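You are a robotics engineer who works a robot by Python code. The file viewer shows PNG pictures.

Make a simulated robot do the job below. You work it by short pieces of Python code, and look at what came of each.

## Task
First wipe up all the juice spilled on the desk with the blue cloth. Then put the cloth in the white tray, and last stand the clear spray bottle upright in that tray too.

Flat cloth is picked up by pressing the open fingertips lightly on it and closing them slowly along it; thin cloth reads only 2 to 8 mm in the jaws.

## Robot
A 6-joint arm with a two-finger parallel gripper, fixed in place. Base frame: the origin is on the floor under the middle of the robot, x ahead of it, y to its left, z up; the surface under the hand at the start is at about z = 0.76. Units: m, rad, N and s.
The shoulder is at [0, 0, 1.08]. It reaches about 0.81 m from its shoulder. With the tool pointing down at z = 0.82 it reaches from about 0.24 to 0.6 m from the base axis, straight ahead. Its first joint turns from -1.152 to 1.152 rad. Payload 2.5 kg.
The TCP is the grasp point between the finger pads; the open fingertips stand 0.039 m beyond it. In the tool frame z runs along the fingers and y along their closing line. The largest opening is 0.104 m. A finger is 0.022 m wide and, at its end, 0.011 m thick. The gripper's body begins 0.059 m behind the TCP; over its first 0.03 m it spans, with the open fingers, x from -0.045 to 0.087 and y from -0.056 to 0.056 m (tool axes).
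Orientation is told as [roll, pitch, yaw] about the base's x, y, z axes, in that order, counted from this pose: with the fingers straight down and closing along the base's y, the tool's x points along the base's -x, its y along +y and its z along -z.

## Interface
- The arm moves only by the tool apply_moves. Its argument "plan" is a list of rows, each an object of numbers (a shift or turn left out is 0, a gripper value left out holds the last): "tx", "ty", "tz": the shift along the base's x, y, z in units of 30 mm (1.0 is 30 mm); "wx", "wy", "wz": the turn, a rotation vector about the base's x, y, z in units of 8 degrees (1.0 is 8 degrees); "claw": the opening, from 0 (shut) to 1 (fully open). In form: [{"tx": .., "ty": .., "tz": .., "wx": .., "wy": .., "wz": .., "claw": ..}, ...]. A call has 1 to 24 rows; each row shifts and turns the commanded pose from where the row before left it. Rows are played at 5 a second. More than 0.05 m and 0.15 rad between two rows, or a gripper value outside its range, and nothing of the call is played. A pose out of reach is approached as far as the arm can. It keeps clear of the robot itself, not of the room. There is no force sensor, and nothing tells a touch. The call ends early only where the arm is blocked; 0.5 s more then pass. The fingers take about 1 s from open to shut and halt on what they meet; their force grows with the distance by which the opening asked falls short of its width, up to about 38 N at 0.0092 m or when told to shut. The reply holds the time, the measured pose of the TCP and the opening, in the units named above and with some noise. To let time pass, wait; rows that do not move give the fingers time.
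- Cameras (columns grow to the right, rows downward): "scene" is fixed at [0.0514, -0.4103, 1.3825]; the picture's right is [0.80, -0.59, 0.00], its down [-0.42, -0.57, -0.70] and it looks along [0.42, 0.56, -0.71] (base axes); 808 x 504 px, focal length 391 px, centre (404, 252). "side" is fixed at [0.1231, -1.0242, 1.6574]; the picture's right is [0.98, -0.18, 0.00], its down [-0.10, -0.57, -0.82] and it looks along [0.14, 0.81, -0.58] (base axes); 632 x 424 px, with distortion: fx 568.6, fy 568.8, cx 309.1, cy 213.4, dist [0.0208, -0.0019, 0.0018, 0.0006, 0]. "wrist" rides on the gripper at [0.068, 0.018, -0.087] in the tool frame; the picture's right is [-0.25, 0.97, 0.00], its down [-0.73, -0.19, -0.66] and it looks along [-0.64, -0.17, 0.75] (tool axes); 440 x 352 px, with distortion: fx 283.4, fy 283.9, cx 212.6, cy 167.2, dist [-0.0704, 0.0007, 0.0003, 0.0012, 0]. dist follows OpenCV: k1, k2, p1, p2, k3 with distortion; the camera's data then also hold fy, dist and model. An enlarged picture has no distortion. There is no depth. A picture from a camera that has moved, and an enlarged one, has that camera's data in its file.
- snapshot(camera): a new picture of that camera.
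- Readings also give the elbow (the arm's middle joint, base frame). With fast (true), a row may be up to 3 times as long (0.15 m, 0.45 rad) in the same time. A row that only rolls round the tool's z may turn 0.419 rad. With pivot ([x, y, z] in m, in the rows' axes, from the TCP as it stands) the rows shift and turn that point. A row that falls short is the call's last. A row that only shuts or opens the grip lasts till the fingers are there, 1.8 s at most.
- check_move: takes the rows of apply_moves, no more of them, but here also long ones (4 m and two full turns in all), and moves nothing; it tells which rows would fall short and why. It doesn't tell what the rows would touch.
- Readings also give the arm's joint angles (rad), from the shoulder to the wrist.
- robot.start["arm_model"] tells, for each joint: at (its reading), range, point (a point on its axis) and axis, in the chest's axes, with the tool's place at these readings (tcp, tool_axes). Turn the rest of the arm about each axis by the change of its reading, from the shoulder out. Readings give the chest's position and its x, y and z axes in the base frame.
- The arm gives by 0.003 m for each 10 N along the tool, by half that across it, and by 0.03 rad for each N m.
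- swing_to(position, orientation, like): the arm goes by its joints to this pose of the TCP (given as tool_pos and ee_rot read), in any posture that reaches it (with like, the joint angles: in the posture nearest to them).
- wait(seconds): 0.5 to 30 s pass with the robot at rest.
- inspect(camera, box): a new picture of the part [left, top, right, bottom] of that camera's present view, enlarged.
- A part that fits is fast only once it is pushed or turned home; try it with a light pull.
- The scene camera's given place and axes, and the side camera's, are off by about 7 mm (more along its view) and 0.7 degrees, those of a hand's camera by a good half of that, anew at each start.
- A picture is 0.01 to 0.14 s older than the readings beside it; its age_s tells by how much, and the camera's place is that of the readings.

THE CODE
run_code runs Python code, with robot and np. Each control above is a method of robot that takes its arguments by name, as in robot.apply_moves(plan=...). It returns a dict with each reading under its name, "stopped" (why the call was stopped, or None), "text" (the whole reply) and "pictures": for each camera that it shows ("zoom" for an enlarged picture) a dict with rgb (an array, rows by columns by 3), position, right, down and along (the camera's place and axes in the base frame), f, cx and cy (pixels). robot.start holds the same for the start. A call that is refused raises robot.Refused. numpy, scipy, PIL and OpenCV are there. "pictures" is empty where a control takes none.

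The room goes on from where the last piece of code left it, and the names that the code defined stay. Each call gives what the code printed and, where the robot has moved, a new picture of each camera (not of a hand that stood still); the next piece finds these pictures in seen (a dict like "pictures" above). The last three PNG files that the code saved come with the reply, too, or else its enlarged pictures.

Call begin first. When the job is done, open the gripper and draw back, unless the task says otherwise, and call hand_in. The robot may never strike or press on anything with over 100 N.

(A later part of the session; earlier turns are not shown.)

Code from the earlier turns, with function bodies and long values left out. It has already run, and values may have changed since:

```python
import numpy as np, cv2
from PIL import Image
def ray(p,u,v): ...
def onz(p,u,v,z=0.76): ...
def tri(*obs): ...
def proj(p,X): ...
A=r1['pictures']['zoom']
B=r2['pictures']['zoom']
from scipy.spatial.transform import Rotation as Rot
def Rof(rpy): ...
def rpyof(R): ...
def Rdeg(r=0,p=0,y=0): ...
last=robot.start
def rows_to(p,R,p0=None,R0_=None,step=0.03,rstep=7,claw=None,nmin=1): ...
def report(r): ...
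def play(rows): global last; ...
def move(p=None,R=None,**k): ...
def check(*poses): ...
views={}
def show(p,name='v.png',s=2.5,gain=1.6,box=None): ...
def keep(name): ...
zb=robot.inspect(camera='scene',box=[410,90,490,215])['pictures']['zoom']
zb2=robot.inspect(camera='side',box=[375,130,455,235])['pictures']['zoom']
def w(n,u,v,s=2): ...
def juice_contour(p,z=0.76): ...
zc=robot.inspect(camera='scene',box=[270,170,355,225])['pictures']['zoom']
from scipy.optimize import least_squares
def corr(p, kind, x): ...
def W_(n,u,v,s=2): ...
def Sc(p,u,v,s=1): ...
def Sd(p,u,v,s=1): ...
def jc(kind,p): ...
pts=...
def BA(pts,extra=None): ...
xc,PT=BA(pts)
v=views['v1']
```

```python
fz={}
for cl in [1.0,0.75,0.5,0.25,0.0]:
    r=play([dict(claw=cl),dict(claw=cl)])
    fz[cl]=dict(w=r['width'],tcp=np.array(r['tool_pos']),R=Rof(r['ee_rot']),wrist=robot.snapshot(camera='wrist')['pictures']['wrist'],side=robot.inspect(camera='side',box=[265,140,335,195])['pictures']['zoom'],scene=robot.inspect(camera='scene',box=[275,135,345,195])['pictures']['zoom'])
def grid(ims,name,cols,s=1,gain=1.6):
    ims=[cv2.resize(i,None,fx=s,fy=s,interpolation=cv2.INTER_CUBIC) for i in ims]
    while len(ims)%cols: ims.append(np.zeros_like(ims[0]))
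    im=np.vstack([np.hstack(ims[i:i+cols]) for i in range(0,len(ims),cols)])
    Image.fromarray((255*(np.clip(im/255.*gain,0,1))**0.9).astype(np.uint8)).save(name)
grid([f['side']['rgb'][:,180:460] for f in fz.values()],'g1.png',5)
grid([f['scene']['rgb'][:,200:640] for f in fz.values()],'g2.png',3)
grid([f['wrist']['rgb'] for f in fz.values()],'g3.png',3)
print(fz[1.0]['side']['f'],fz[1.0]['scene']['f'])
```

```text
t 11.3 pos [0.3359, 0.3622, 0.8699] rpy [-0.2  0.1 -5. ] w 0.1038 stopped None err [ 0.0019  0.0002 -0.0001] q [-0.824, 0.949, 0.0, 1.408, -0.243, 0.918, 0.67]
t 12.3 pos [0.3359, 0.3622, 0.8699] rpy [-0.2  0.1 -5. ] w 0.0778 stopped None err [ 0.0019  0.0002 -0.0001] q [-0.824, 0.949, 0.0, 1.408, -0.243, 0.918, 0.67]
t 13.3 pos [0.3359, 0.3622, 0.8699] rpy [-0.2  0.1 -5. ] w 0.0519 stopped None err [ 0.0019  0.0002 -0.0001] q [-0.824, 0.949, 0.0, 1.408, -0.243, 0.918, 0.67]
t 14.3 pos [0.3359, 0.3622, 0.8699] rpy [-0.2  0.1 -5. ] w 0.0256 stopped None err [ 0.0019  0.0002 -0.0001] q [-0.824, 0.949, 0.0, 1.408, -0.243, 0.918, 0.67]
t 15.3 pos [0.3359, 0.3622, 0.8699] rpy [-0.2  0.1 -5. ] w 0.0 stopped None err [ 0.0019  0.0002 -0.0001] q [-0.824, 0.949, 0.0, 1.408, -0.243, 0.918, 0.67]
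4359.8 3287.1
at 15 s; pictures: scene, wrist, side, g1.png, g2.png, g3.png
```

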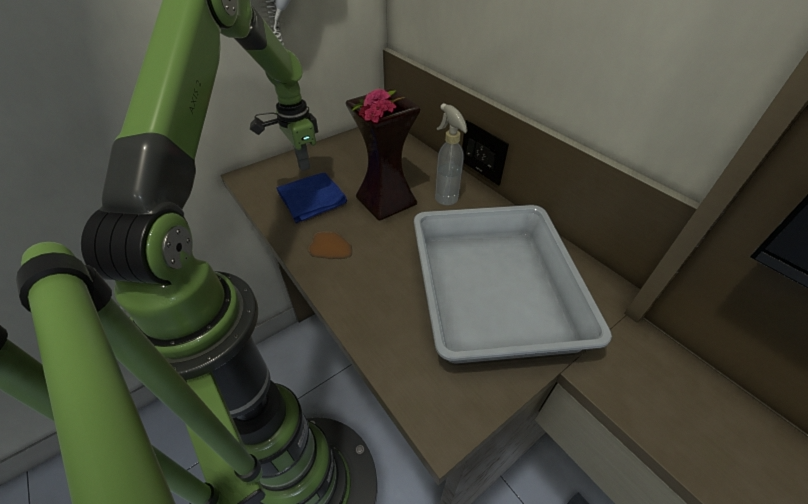

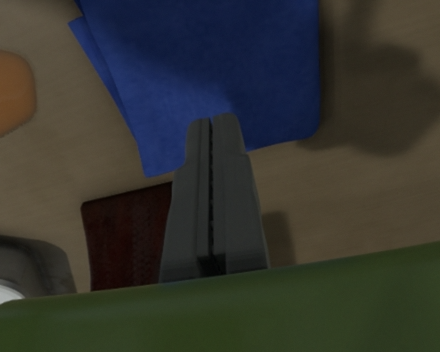

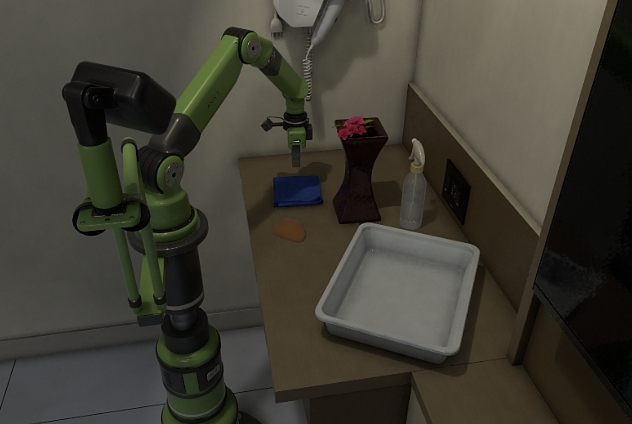

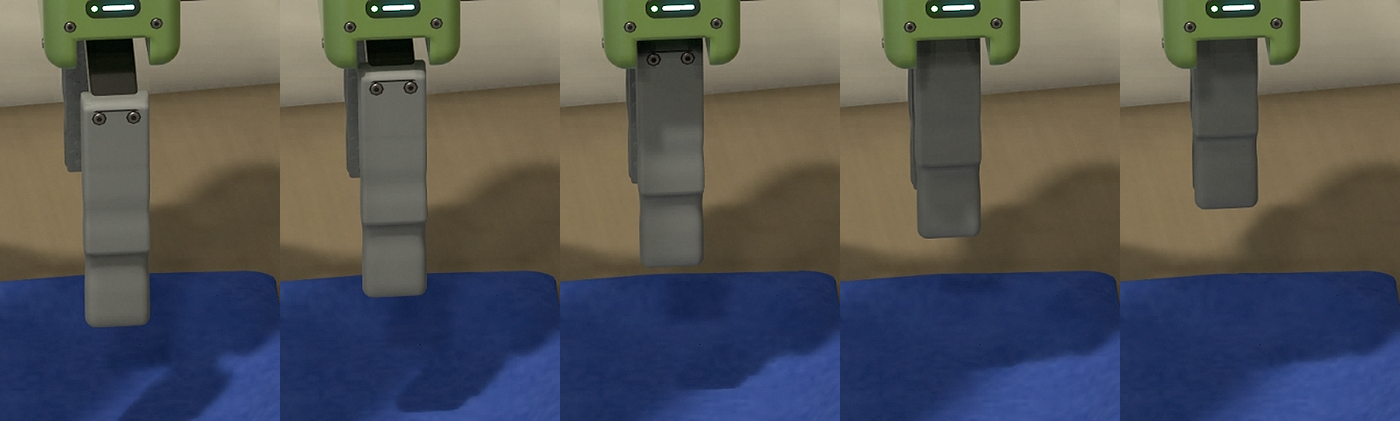

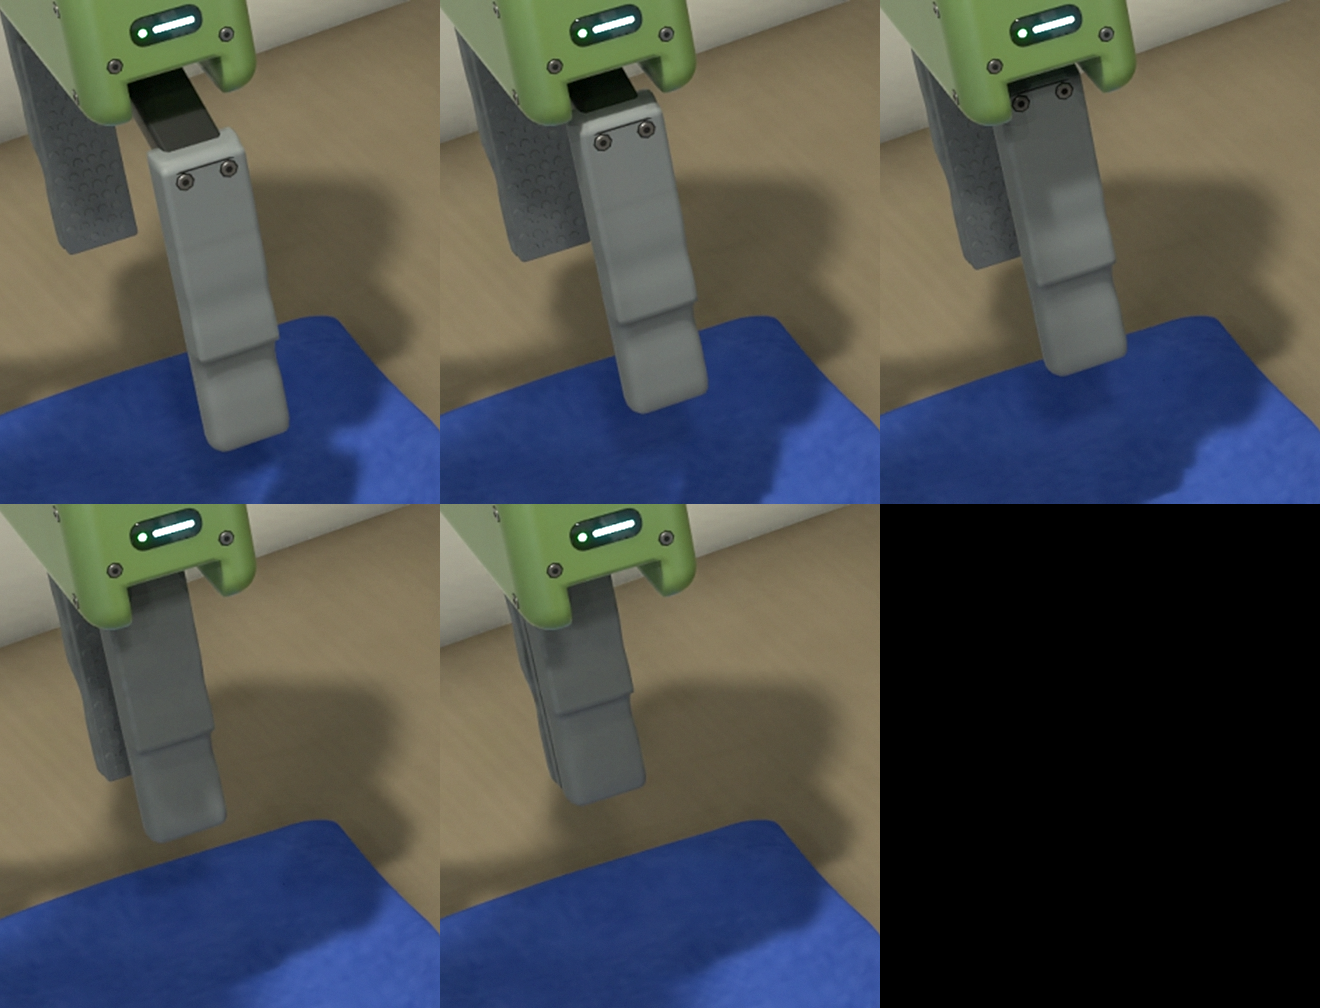

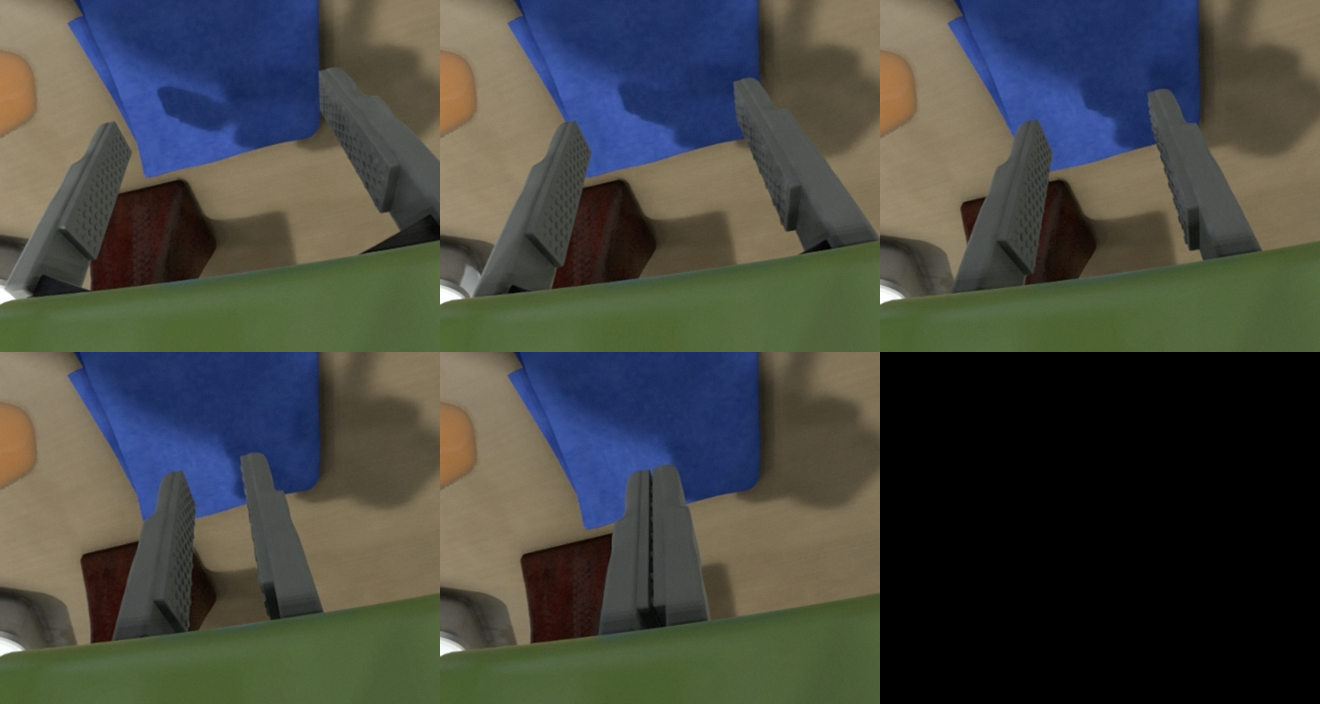

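```python
def tipoff(wd): return 0.039-0.196*(0.104-wd)
pts['cl_nl']+= [W_('v4',585,77),W_('v5',326,51)]
pts['cl_fr']+= [W_('v4',589,367),('wrist',fz[0.0]['wrist'],318,136)]
pts['v_nl']+= [W_('v4',263,228),W_('v5',281,385),('wrist',fz[0.0]['wrist'],81,203)]
pts['v_fl']+= [W_('v4',421,305),W_('v5',459,343),W_('v6',366,361)]
pts['juice']+= [jc('wrist',views['v5']['wrist'])]
pts['cl_mid']=[W_('v4',560,96),W_('v5',318,95),W_('v6',137,45),W_('v3',472,262),W_('v2',587,335),Sc(zc,366,553,1.2)]
pts['cl_nr']=[W_('v4',433,282),W_('v5',414,336),('wrist',fz[0.0]['wrist'],146,177),W_('v3',284,298),W_('v2',446,377),Sc(zc,852,295,1.2)]
f1=fz[1.0]
def tp(v,x,y,z): return v['tcp']+v['R']@np.array([x,y,z])
extra=[Sc(zc,317,338,1.2)+(tp(views['v3'],0.0105,0.052,0.039),),Sc(zc,845,84,1.2)+(tp(views['v3'],0.0105,-0.052,0.039),),
 Sc(zb,332,400,1.3)+(tp(views['v1'],0.0105,0.052,0.039),),Sc(zb,683,376,1.3)+(tp(views['v1'],0.0105,-0.052,0.039),),
 Sd(zb2,19,251,1.5)+(tp(views['v1'],0.0105,0.052,0.039),),Sd(zb2,314,305,1.5)+(tp(views['v1'],0.0105,-0.052,0.039),),
 Sc(f1['scene'],272,254)+(tp(f1,0.0105,0.052,0.039),),Sc(f1['scene'],337,234)+(tp(f1,-0.0105,0.052,0.039),),
 Sd(f1['side'],297,326)+(tp(f1,0,-0.062,0.039),),
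 W_('v5',640,143)+(tp(views['v5'],0.0105,0.052,0.039),),W_('v5',229,243)+(tp(views['v5'],0.0105,-0.052,0.039),)]
xc,PT=BA(pts,extra)
for k,p,u,v,P in extra: print(k,proj(corr(p,k,xc),P)-[u,v])
r=play([dict(claw=0.8),dict(claw=0.8)])
```

```text
rms 0.6435620149115305 
 [[-0.0027 -0.0025 -0.0043  0.      0.0028  0.0044]
 [ 0.0026  0.0046 -0.0033 -0.0073  0.0051  0.0051]
 [-0.0001  0.0037  0.0095  0.0083  0.0005  0.0038]]
deskc [0.184  0.5946 0.7621]
cl_nl [0.2609 0.2934 0.7625]
cl_fl [0.2774 0.4306 0.777 ]
cl_fr [0.4096 0.4195 0.7743]
v_nl [0.4237 0.1816 0.7628]
v_nr [0.5363 0.1772 0.763 ]
v_fl [0.4293 0.2948 0.7615]
juice [0.2895 0.1803 0.7613]
collar [0.6069 0.1464 0.9362]
tail [0.6085 0.1122 0.9621]
trig [0.6039 0.1964 0.9342]
sw_bn [0.7253 0.0855 0.7886]
sw_tn [0.7276 0.0851 0.9056]
nozzle [0.6061 0.1877 0.9881]
cl_mid [0.2735 0.2849 0.77  ]
cl_nr [0.3938 0.2798 0.7869]
scene [ 1.4855 -1.2616]
scene [-5.5115  3.549 ]
scene [ 0.6948 -1.1779]
scene [-3.7679 -1.1875]
side [0.4603 2.522 ]
side [-1.7954  0.4541]
scene [-2.1174  1.7477]
scene [-0.1657  0.9213]
side [ 1.5089 -1.5631]
wrist [0.0711 1.0047]
wrist [ 2.1215 -0.3533]
t 16.7 pos [0.3359, 0.3622, 0.8699] rpy [-0.2  0.1 -5. ] w 0.0832 stopped None err [ 0.0019  0.0002 -0.0001] q [-0.824, 0.949, 0.0, 1.408, -0.243, 0.918, 0.67]
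at 17 s; pictures: scene, wrist, side
```

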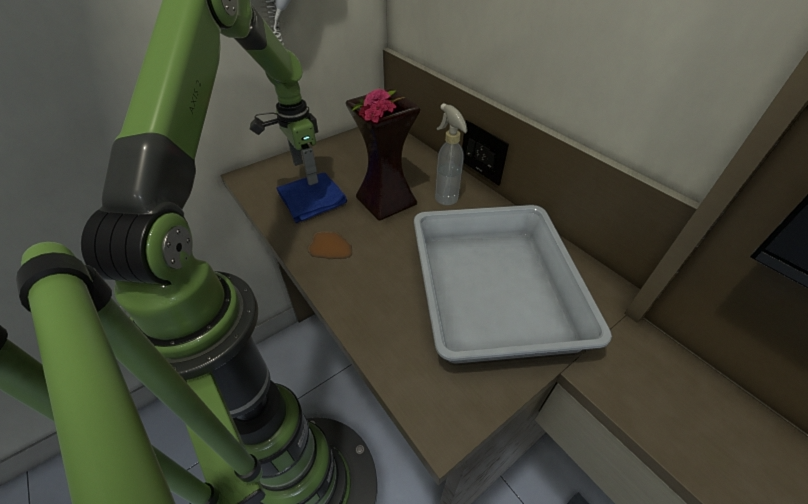

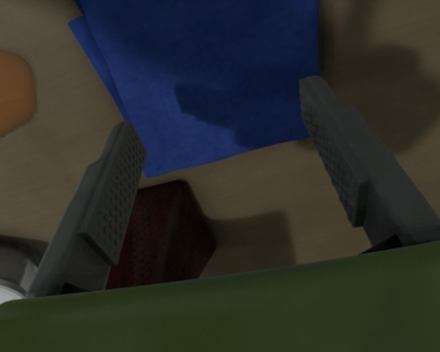

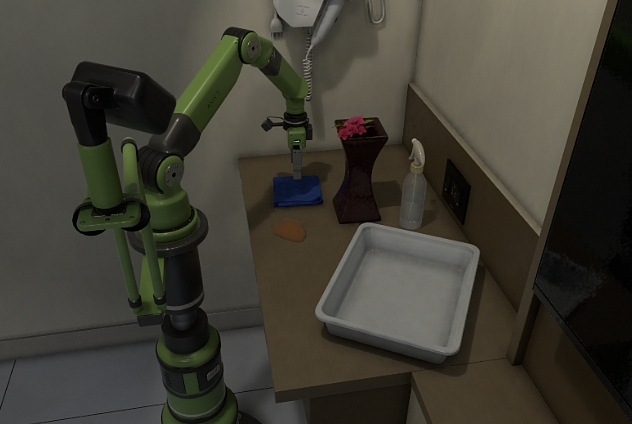

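```python
def zoom(cam,box): return robot.inspect(camera=cam,box=box)['pictures']['zoom']
ims=[]
move([0.334,0.357,0.822],step=0.015)
for z in [0.814,0.810,0.807,0.804]:
    move([0.334,0.357,z]); ims.append(zoom('scene',[270,165,355,225])['rgb'])
grid(ims,'g.png',2,s=0.8)
```

```text
t 18.0 pos [0.3347, 0.3556, 0.8221] rpy [-0.2  0.1 -5.2] w 0.0832 stopped None err [ 0.0007 -0.0014  0.0001] q [-0.819, 1.042, 0.0, 1.419, -0.208, 0.796, 0.702]
t 18.7 pos [0.3331, 0.3571, 0.8132] rpy [-0.2  0.1 -5. ] w 0.0832 stopped None err [-0.0009  0.0001 -0.0008] q [-0.82, 1.061, 0.0, 1.414, -0.204, 0.778, 0.705]
t 19.3 pos [0.3334, 0.3582, 0.8097] rpy [-0.2  0.1 -5. ] w 0.0832 stopped None err [-0.0006  0.0012 -0.0003] q [-0.82, 1.07, 0.0, 1.412, -0.202, 0.773, 0.709]
t 19.9 pos [0.3339, 0.3566, 0.8072] rpy [-0.2  0.1 -5. ] w 0.0832 stopped None err [-0.0001 -0.0004  0.0002] q [-0.82, 1.077, 0.0, 1.408, -0.201, 0.766, 0.71]
t 20.3 pos [0.3342, 0.3576, 0.8045] rpy [-0.1  0.1 -5. ] w 0.0832 stopped None err [0.0002 0.0006 0.0005] q [-0.82, 1.082, 0.0, 1.407, -0.199, 0.761, 0.71]
at 20 s; pictures: scene, wrist, side, g.png
```

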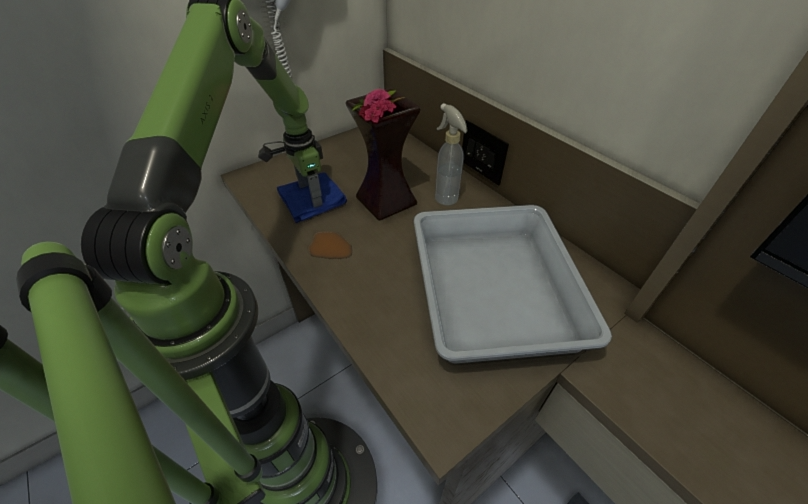

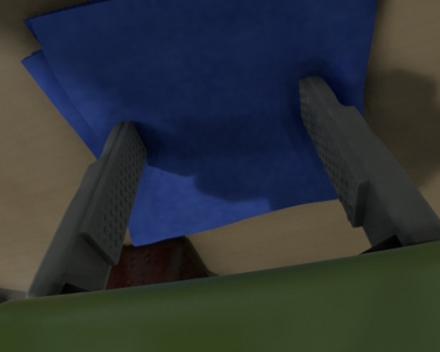

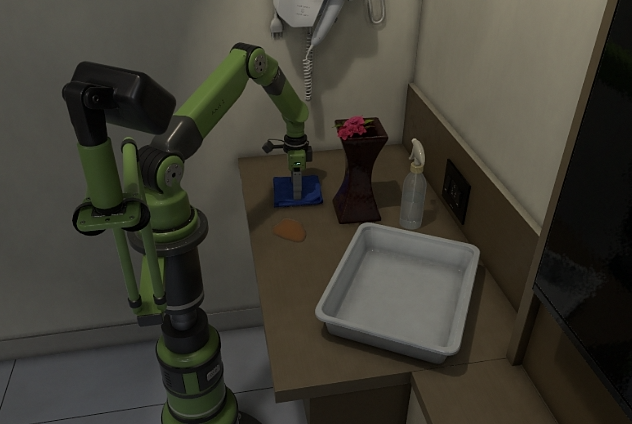

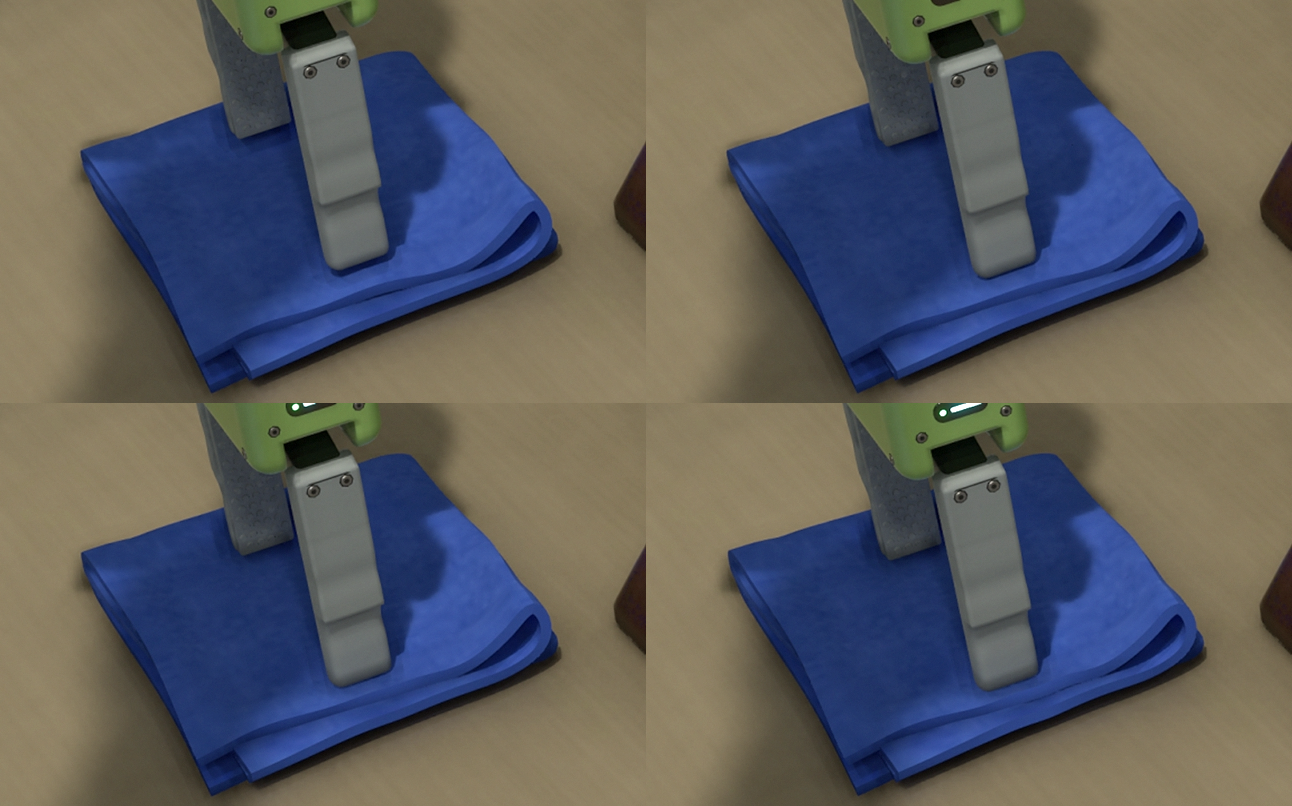

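```python
ims=[]
for z in [0.802,0.800,0.798,0.796]:
    r=move([0.334,0.357,z]); ims.append(zoom('scene',[270,165,355,225])['rgb'])
    if r['tool_pos'][2]-z>0.002: break
grid(ims,'g.png',2,s=0.8)
```

```text
t 20.9 pos [0.3331, 0.3562, 0.8046] rpy [-0.1  0.1 -5. ] w 0.0832 stopped None err [-0.0009 -0.0008  0.0026] q [-0.82, 1.084, 0.0, 1.405, -0.199, 0.763, 0.71]
at 21 s; pictures: scene, wrist, side, g.png
```

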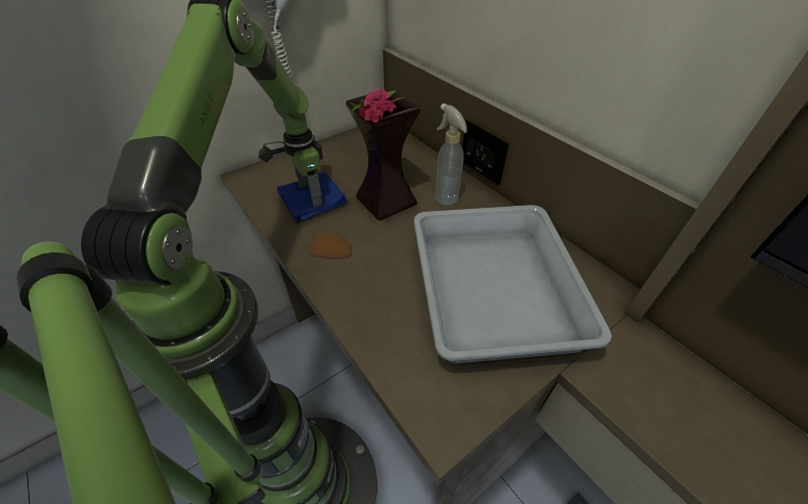

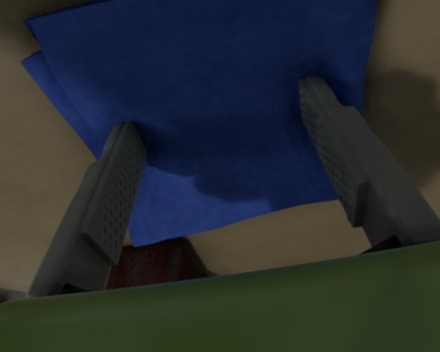

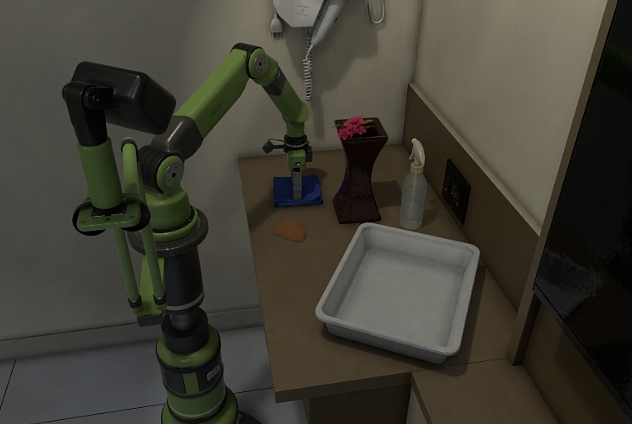

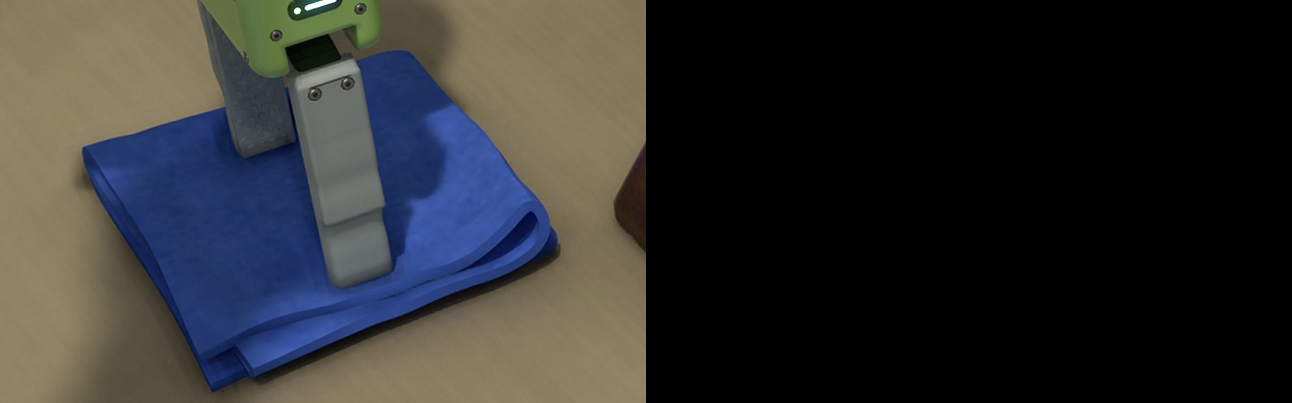

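```python
def close_along(c0,c1,dc=0.04):
    n=int(round((c0-c1)/dc));rows=[]
    for i in range(n):
        rows.append(dict(tz=-0.196*0.104*(c0-c1)/n/0.03,claw=float(c0+(c1-c0)*(i+1)/n)))
    return play(rows)
ims=[]
close_along(0.8,0.6);ims.append(zoom('scene',[270,165,355,225])['rgb'])
close_along(0.6,0.4);ims.append(zoom('scene',[270,165,355,225])['rgb'])
grid(ims,'g.png',2,s=0.8)
```

```text
t 41.5 pos [0.3346, 0.3572, 0.7986] rpy [-0.1  0.  -4.9] w 0.0615 stopped None err [0.0006 0.0002 0.0007] q [-0.819, 1.091, 0.0, 1.408, -0.195, 0.744, 0.714]
t 62.1 pos [0.3354, 0.3578, 0.795] rpy [-0.1 -0.2 -4.8] w 0.0416 stopped None err [0.0014 0.0008 0.0012] q [-0.82, 1.101, 0.0, 1.401, -0.199, 0.742, 0.717]
at 62 s; pictures: scene, wrist, side, g.png
```

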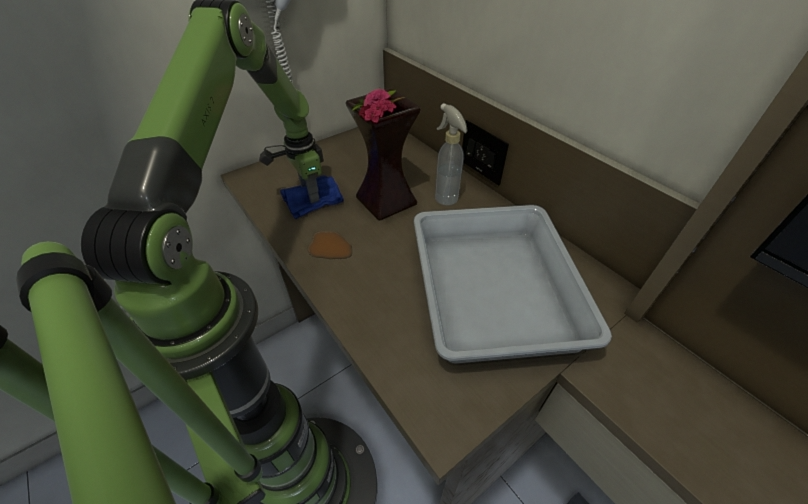

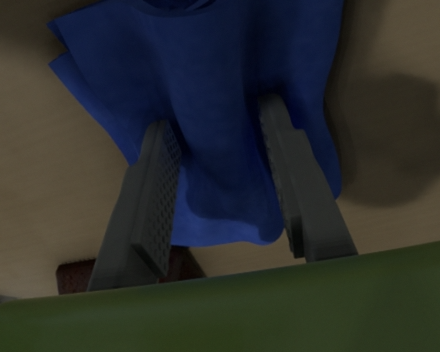

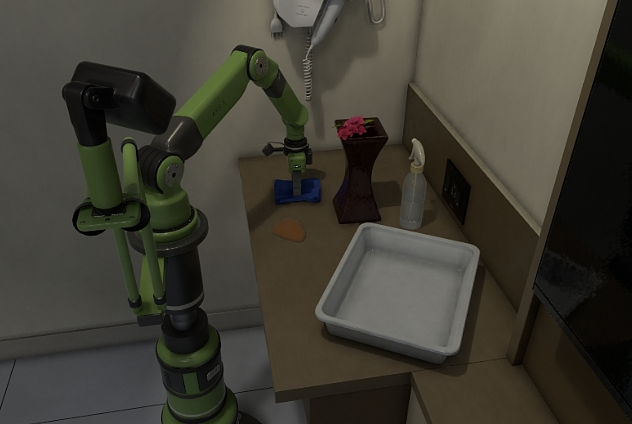

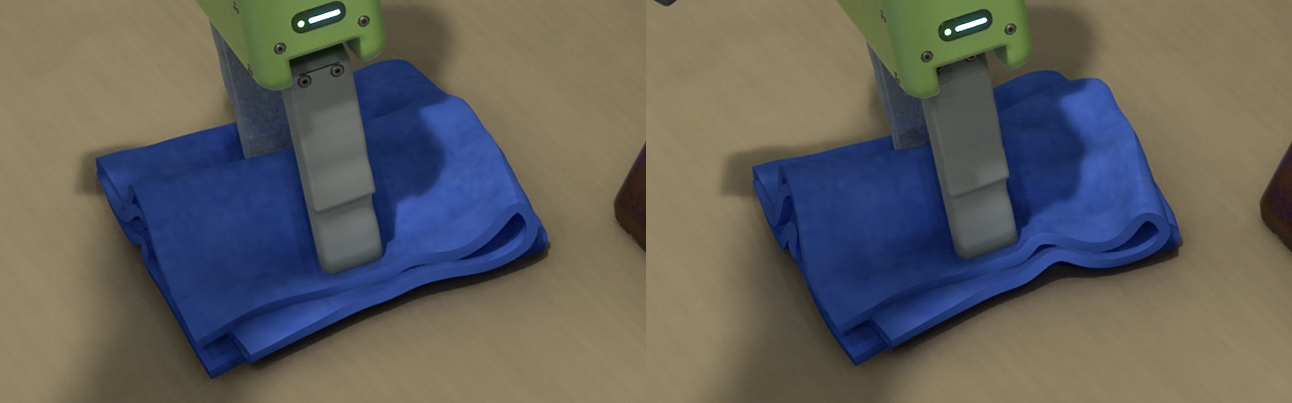

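```python
import time
t0=time.time()
ims=[]
close_along(0.4,0.2,dc=0.05);ims.append(zoom('scene',[270,165,355,225])['rgb'])
print(last['text'])
play([dict(tz=-0.001/0.03,claw=0.1),dict(claw=0.0),dict(claw=0.0)]);ims.append(zoom('scene',[270,165,355,225])['rgb'])
grid(ims,'g.png',2,s=0.8)
print(time.time()-t0)
```

```text
t 63.2 pos [0.3334, 0.3567, 0.7935] rpy [ 0.1 -0.4 -4.8] w 0.0215 stopped None err [-0.0006 -0.0003  0.0037] q [-0.82, 1.107, 0.0, 1.408, -0.194, 0.721, 0.724]
time_s: 63.2
tool_pos: [0.3334, 0.3567, 0.7935]
ee_rot: [0.001, -0.007, -0.084]
width: 0.0215
joint angles: [-0.82, 1.107, 0.0, 1.408, -0.194, 0.721, 0.724]
elbow: [0.2121, 0.2236, 1.2054]
joints allow a turn about the tool's z of: [2.269, -3.665]
chest position: [0.0007, -0.0001, 1.0803]
chest axes: [[1.0, 0.0, 0.0001], [0.0, 1.0, 0.0001], [-0.0001, -0.0001, 1.0]]
t 64.4 pos [0.3342, 0.3573, 0.7914] rpy [ 0.2 -0.4 -4.6] w 0.0125 stopped None err [0.0002 0.0003 0.0026] q [-0.82, 1.108, 0.0, 1.408, -0.19, 0.719, 0.719]
13.530138969421387
at 64 s; pictures: scene, wrist, side, g.png
```

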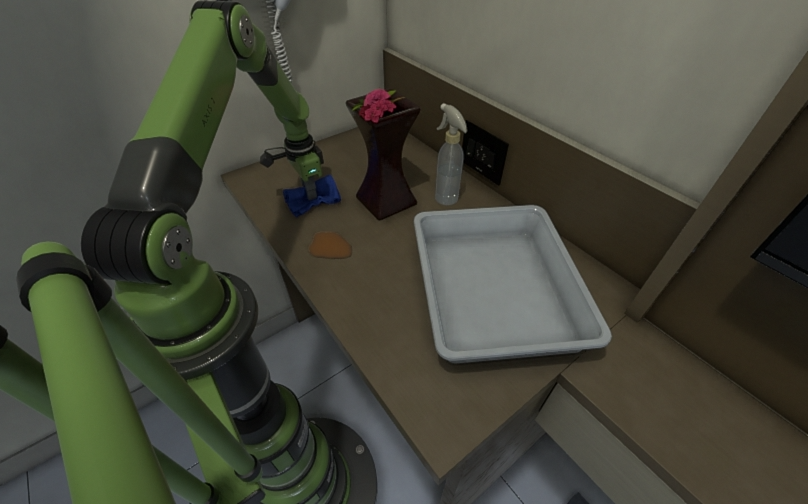

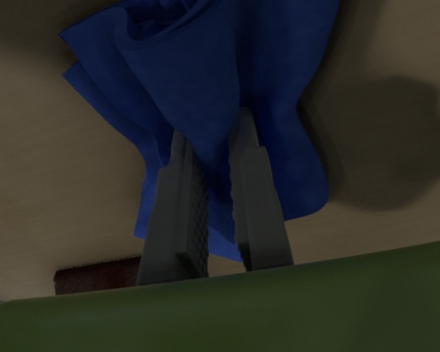

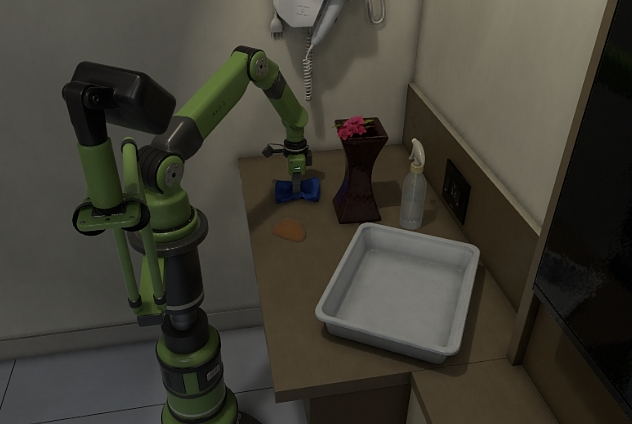

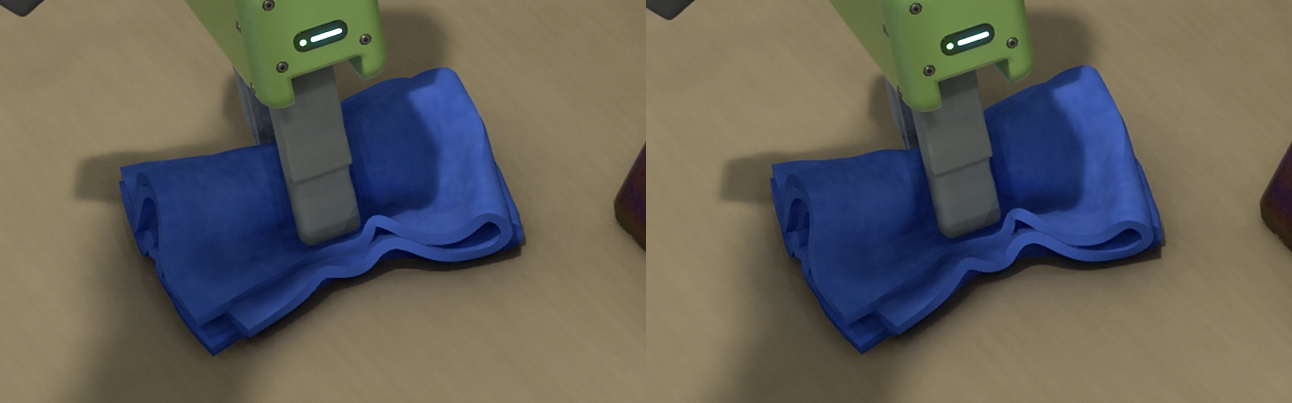

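```python
move([0.334,0.357,0.83],step=0.008)
a=zoom('scene',[265,150,365,235]);b=zoom('side',[255,160,345,220])
show(a,'a.png',s=1);show(b,'b.png',s=1.2)
```

```text
t 66.1 pos [0.3336, 0.3565, 0.8301] rpy [ 0.1 -0.3 -4.6] w 0.012 stopped None err [-0.0004 -0.0005  0.0001] q [-0.82, 1.019, 0.0, 1.435, -0.209, 0.796, 0.696]
at 66 s; pictures: scene, wrist, side, a.png, b.png
```

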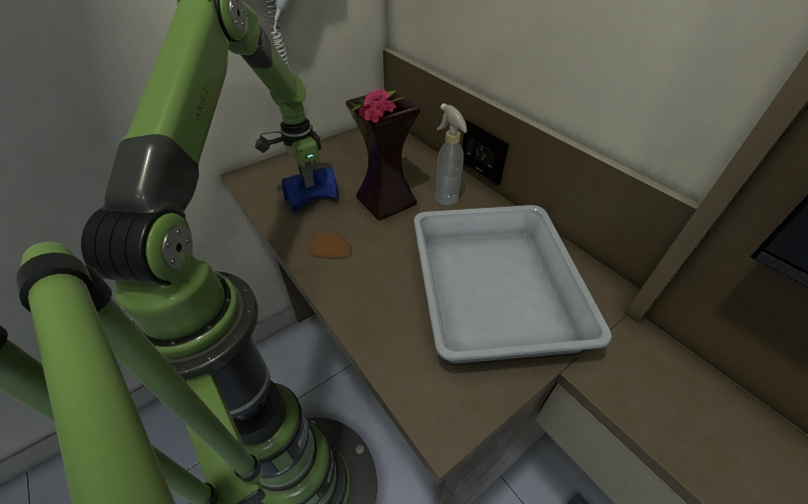

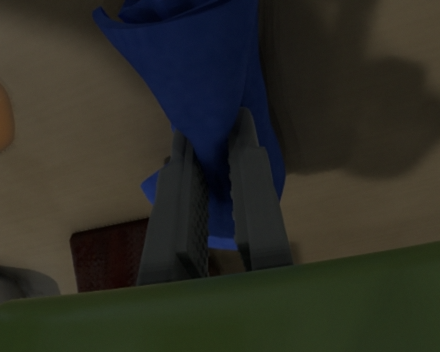

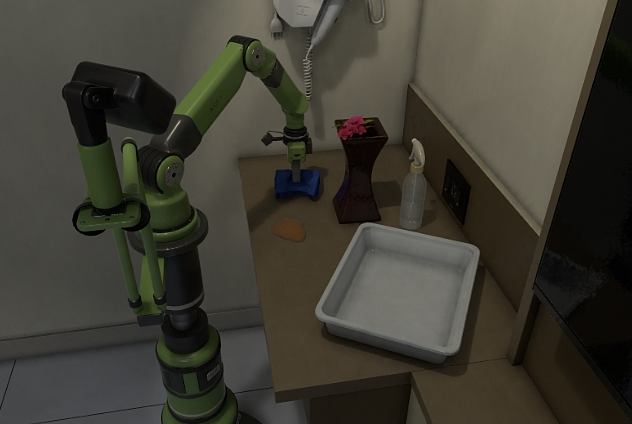

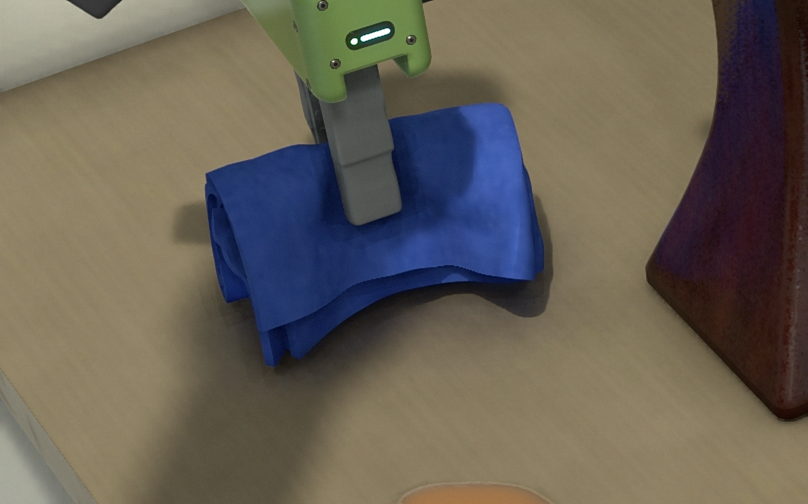

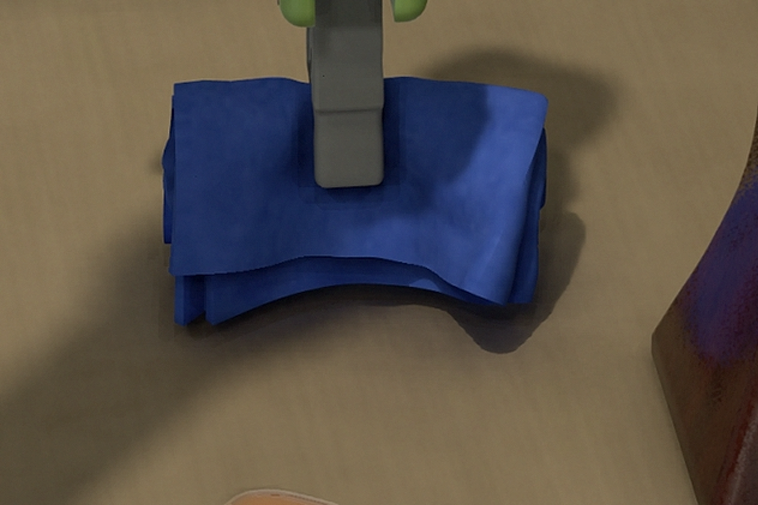

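```python
move([0.330,0.35,0.85],step=0.01)
move([0.290,0.285,0.85],Rdeg(0,0,0),step=0.012)
move([0.290,0.283,0.812],step=0.008)
ims=[]
for z in [0.804,0.799,0.795,0.792,0.789]:
    r=move([0.290,0.283,z]); ims.append(zoom('scene',[265,185,375,270])['rgb'])
    if r['tool_pos'][2]-z>0.002: break
grid(ims[-4:],'g.png',2,s=0.8)
```

```text
t 67.4 pos [0.329, 0.3508, 0.8495] rpy [ 0.1 -0.3 -4.6] w 0.012 stopped None err [-0.001   0.0008 -0.0005] q [-0.817, 0.96, 0.0, 1.482, -0.215, 0.81, 0.689]
t 69.3 pos [0.2894, 0.2844, 0.8493] rpy [-0.1  0.   0. ] w 0.012 stopped None err [-0.0006 -0.0006 -0.0007] q [-0.778, 0.819, 0.0, 1.852, -0.141, 0.546, 0.641]
t 70.7 pos [0.2907, 0.2809, 0.8117] rpy [-0.2  0.   0. ] w 0.012 stopped None err [ 0.0007 -0.0021 -0.0003] q [-0.771, 0.915, 0.0, 1.841, -0.115, 0.447, 0.66]
t 71.3 pos [0.2913, 0.2826, 0.8026] rpy [-0.2  0.   0. ] w 0.012 stopped None err [ 0.0013 -0.0004 -0.0014] q [-0.771, 0.935, 0.0, 1.834, -0.112, 0.429, 0.665]
t 71.9 pos [0.2899, 0.2832, 0.8] rpy [-0.1  0.   0. ] w 0.012 stopped None err [-0.0001  0.0002  0.001 ] q [-0.773, 0.946, 0.0, 1.831, -0.108, 0.422, 0.668]
t 72.3 pos [0.2899, 0.283, 0.7956] rpy [-0.1  0.   0. ] w 0.012 stopped None err [-0.0001  0.      0.0006] q [-0.773, 0.958, 0.0, 1.826, -0.106, 0.415, 0.67]
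t 72.9 pos [0.2903, 0.2848, 0.7948] rpy [-0.1  0.   0. ] w 0.012 stopped None err [0.0003 0.0018 0.0028] q [-0.773, 0.963, 0.0, 1.822, -0.106, 0.412, 0.672]
at 73 s; pictures: scene, wrist, side, g.png
```

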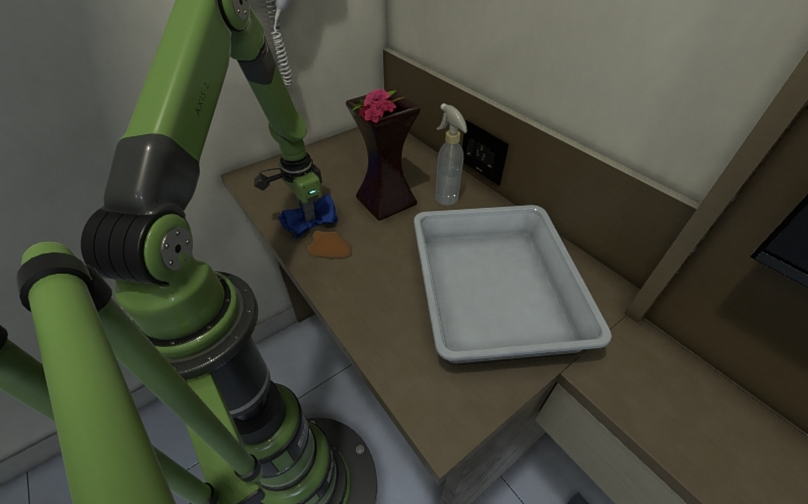

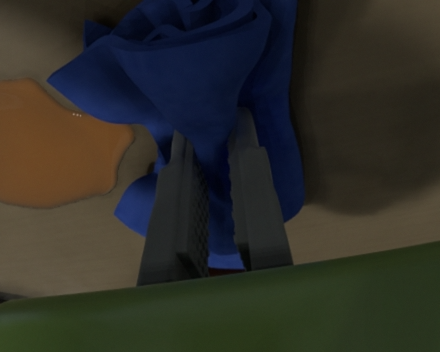

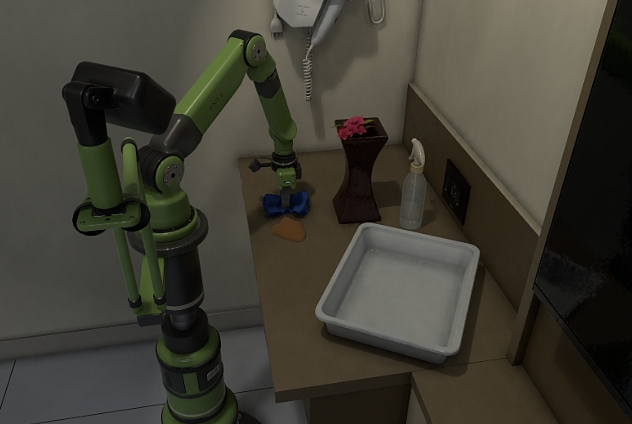

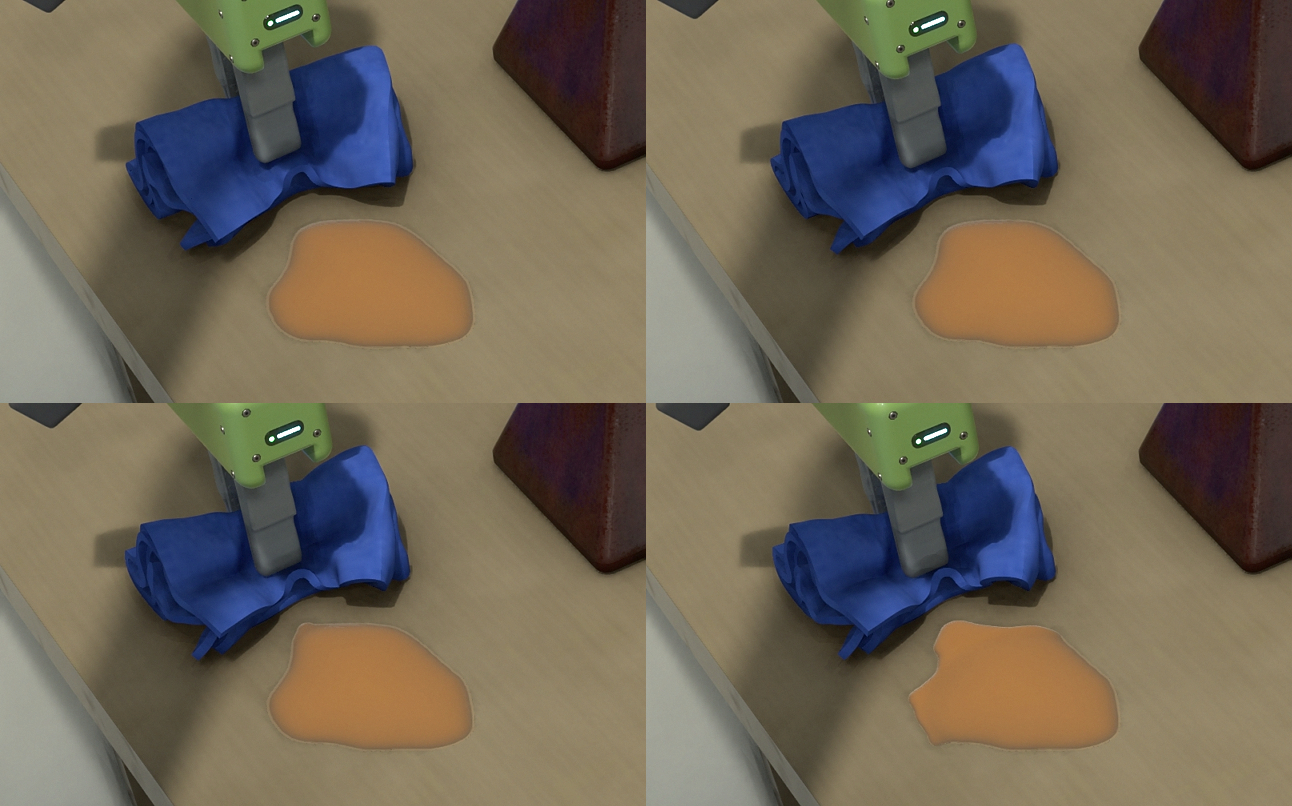

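```python
ims=[]
move([0.290,0.283,0.7935])
for y in [0.245,0.21,0.175,0.14]:
    r=move([0.290,y,0.7935],step=0.004); ims.append(zoom('scene',[275,195,385,290])['rgb'])
grid(ims[-4:],'g.png',2,s=0.8)
```

```text
t 73.4 pos [0.2904, 0.2841, 0.7959] rpy [-0.1  0.   0. ] w 0.012 stopped None err [0.0004 0.0011 0.0024] q [-0.771, 0.96, 0.0, 1.824, -0.103, 0.412, 0.667]
t 75.9 pos [0.2901, 0.2457, 0.7946] rpy [-0.1 -0.1  0.1] w 0.012 stopped None err [0.0001 0.0007 0.0011] q [-0.7, 0.927, 0.0, 1.939, -0.08, 0.316, 0.621]
t 78.2 pos [0.29, 0.2095, 0.796] rpy [-0.1 -0.1  0.1] w 0.012 stopped None err [ 0.     -0.0005  0.0025] q [-0.627, 0.904, 0.0, 2.035, -0.061, 0.232, 0.569]
t 80.4 pos [0.2904, 0.1768, 0.7947] rpy [ 0.1 -0.3  0.1] w 0.012 stopped None err [0.0004 0.0018 0.0012] q [-0.546, 0.89, 0.0, 2.11, -0.044, 0.161, 0.508]
t 82.5 pos [0.2903, 0.1405, 0.7937] rpy [-0.1 -0.3  0.2] w 0.012 stopped None err [0.0003 0.0005 0.0002] q [-0.45, 0.88, 0.0, 2.178, -0.033, 0.094, 0.433]
at 83 s; pictures: scene, wrist, side, g.png
```

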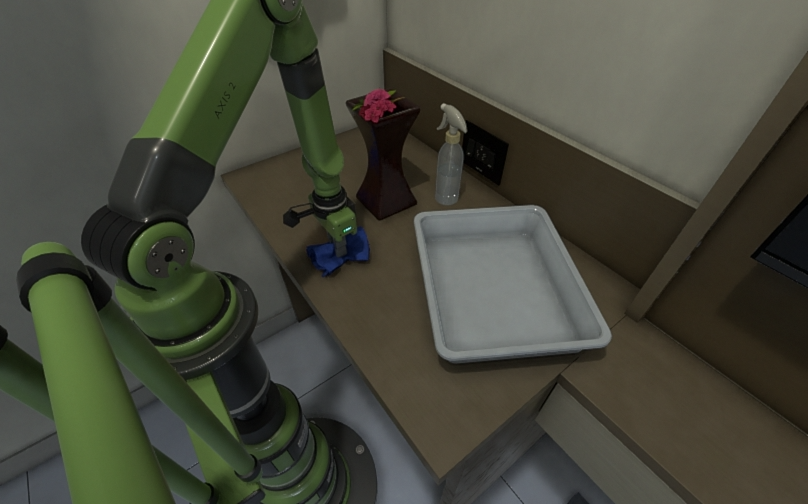

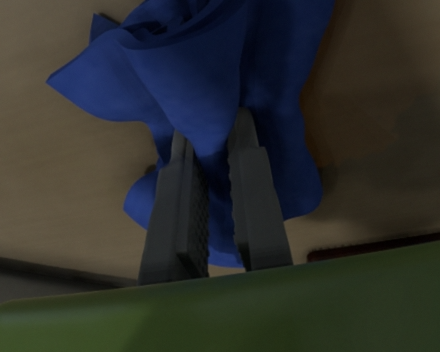

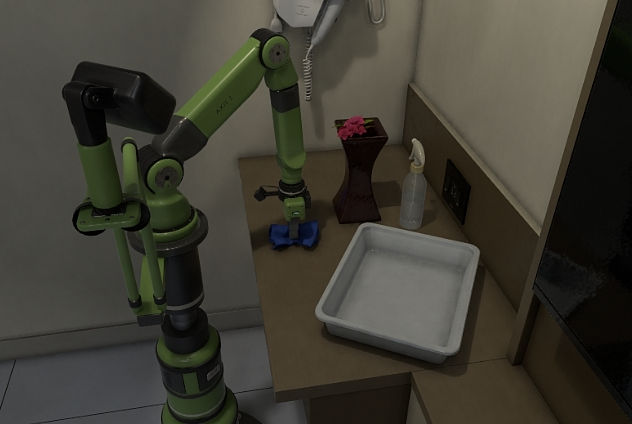

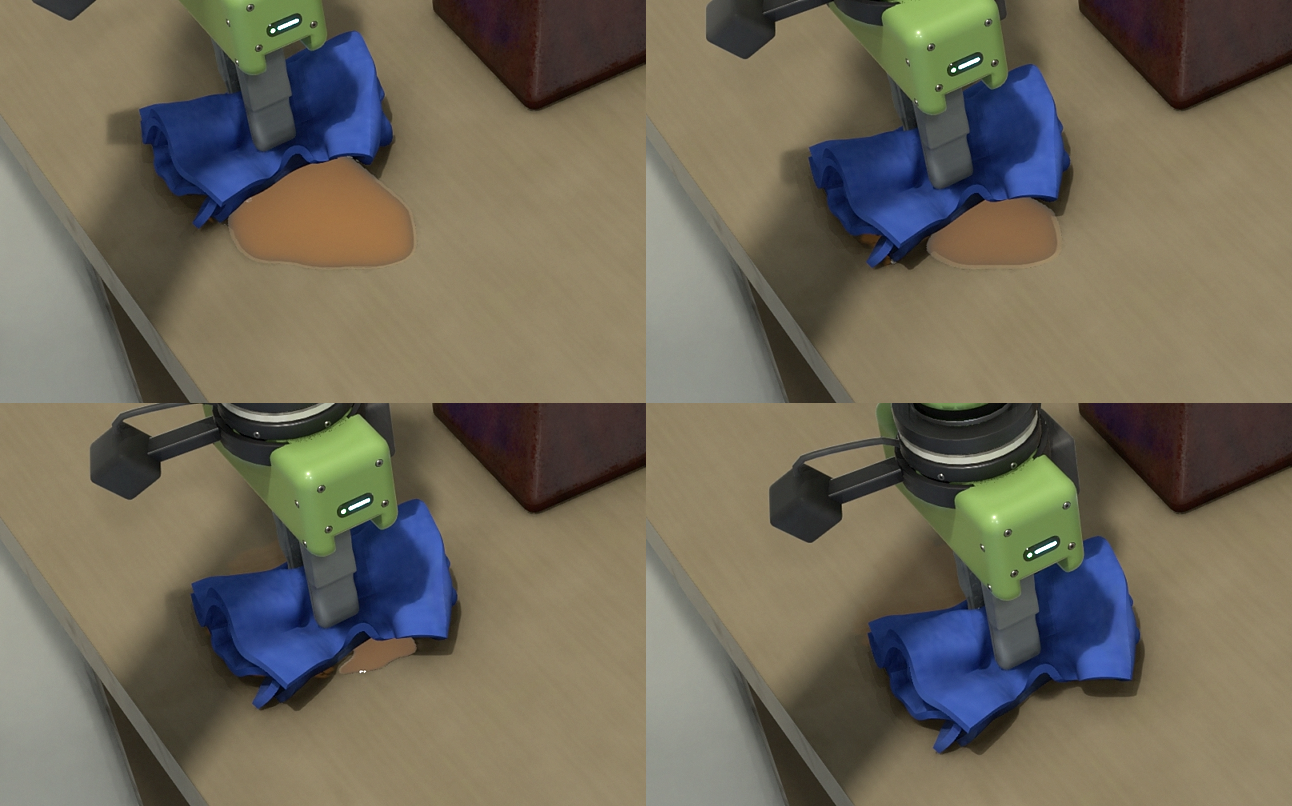

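```python
move([0.305,0.11,0.7925],step=0.004)
move([0.300,0.15,0.7925],step=0.004)
move([0.300,0.31,0.7925],step=0.005)
a=zoom('scene',[290,210,380,290]);b=zoom('side',[250,200,340,265])
show(a,'a.png',s=1.2);show(b,'b.png',s=1.4)
```

```text
t 84.8 pos [0.3049, 0.1099, 0.7938] rpy [ 0.  -0.1  0.1] w 0.012 stopped None err [-0.0001 -0.0001  0.0013] q [-0.347, 0.881, 0.0, 2.166, -0.035, 0.11, 0.326]
t 87.4 pos [0.3008, 0.1478, 0.794] rpy [-0.1 -0.1  0.1] w 0.012 stopped None err [ 0.0008 -0.0022  0.0015] q [-0.461, 0.892, 0.0, 2.124, -0.063, 0.147, 0.45]
t 92.6 pos [0.3005, 0.2691, 0.7933] rpy [-0.1 -0.2  0.1] w 0.012 stopped None err [ 0.0005 -0.0009  0.0008] q [-0.733, 0.96, 0.0, 1.836, -0.11, 0.401, 0.639]
t 94.6 pos [0.2999, 0.3076, 0.7932] rpy [-0.1 -0.1  0.1] w 0.012 stopped None err [-0.0001 -0.0024  0.0007] q [-0.803, 1.0, 0.0, 1.705, -0.134, 0.508, 0.677]
at 95 s; pictures: scene, wrist, side, a.png, b.png
```

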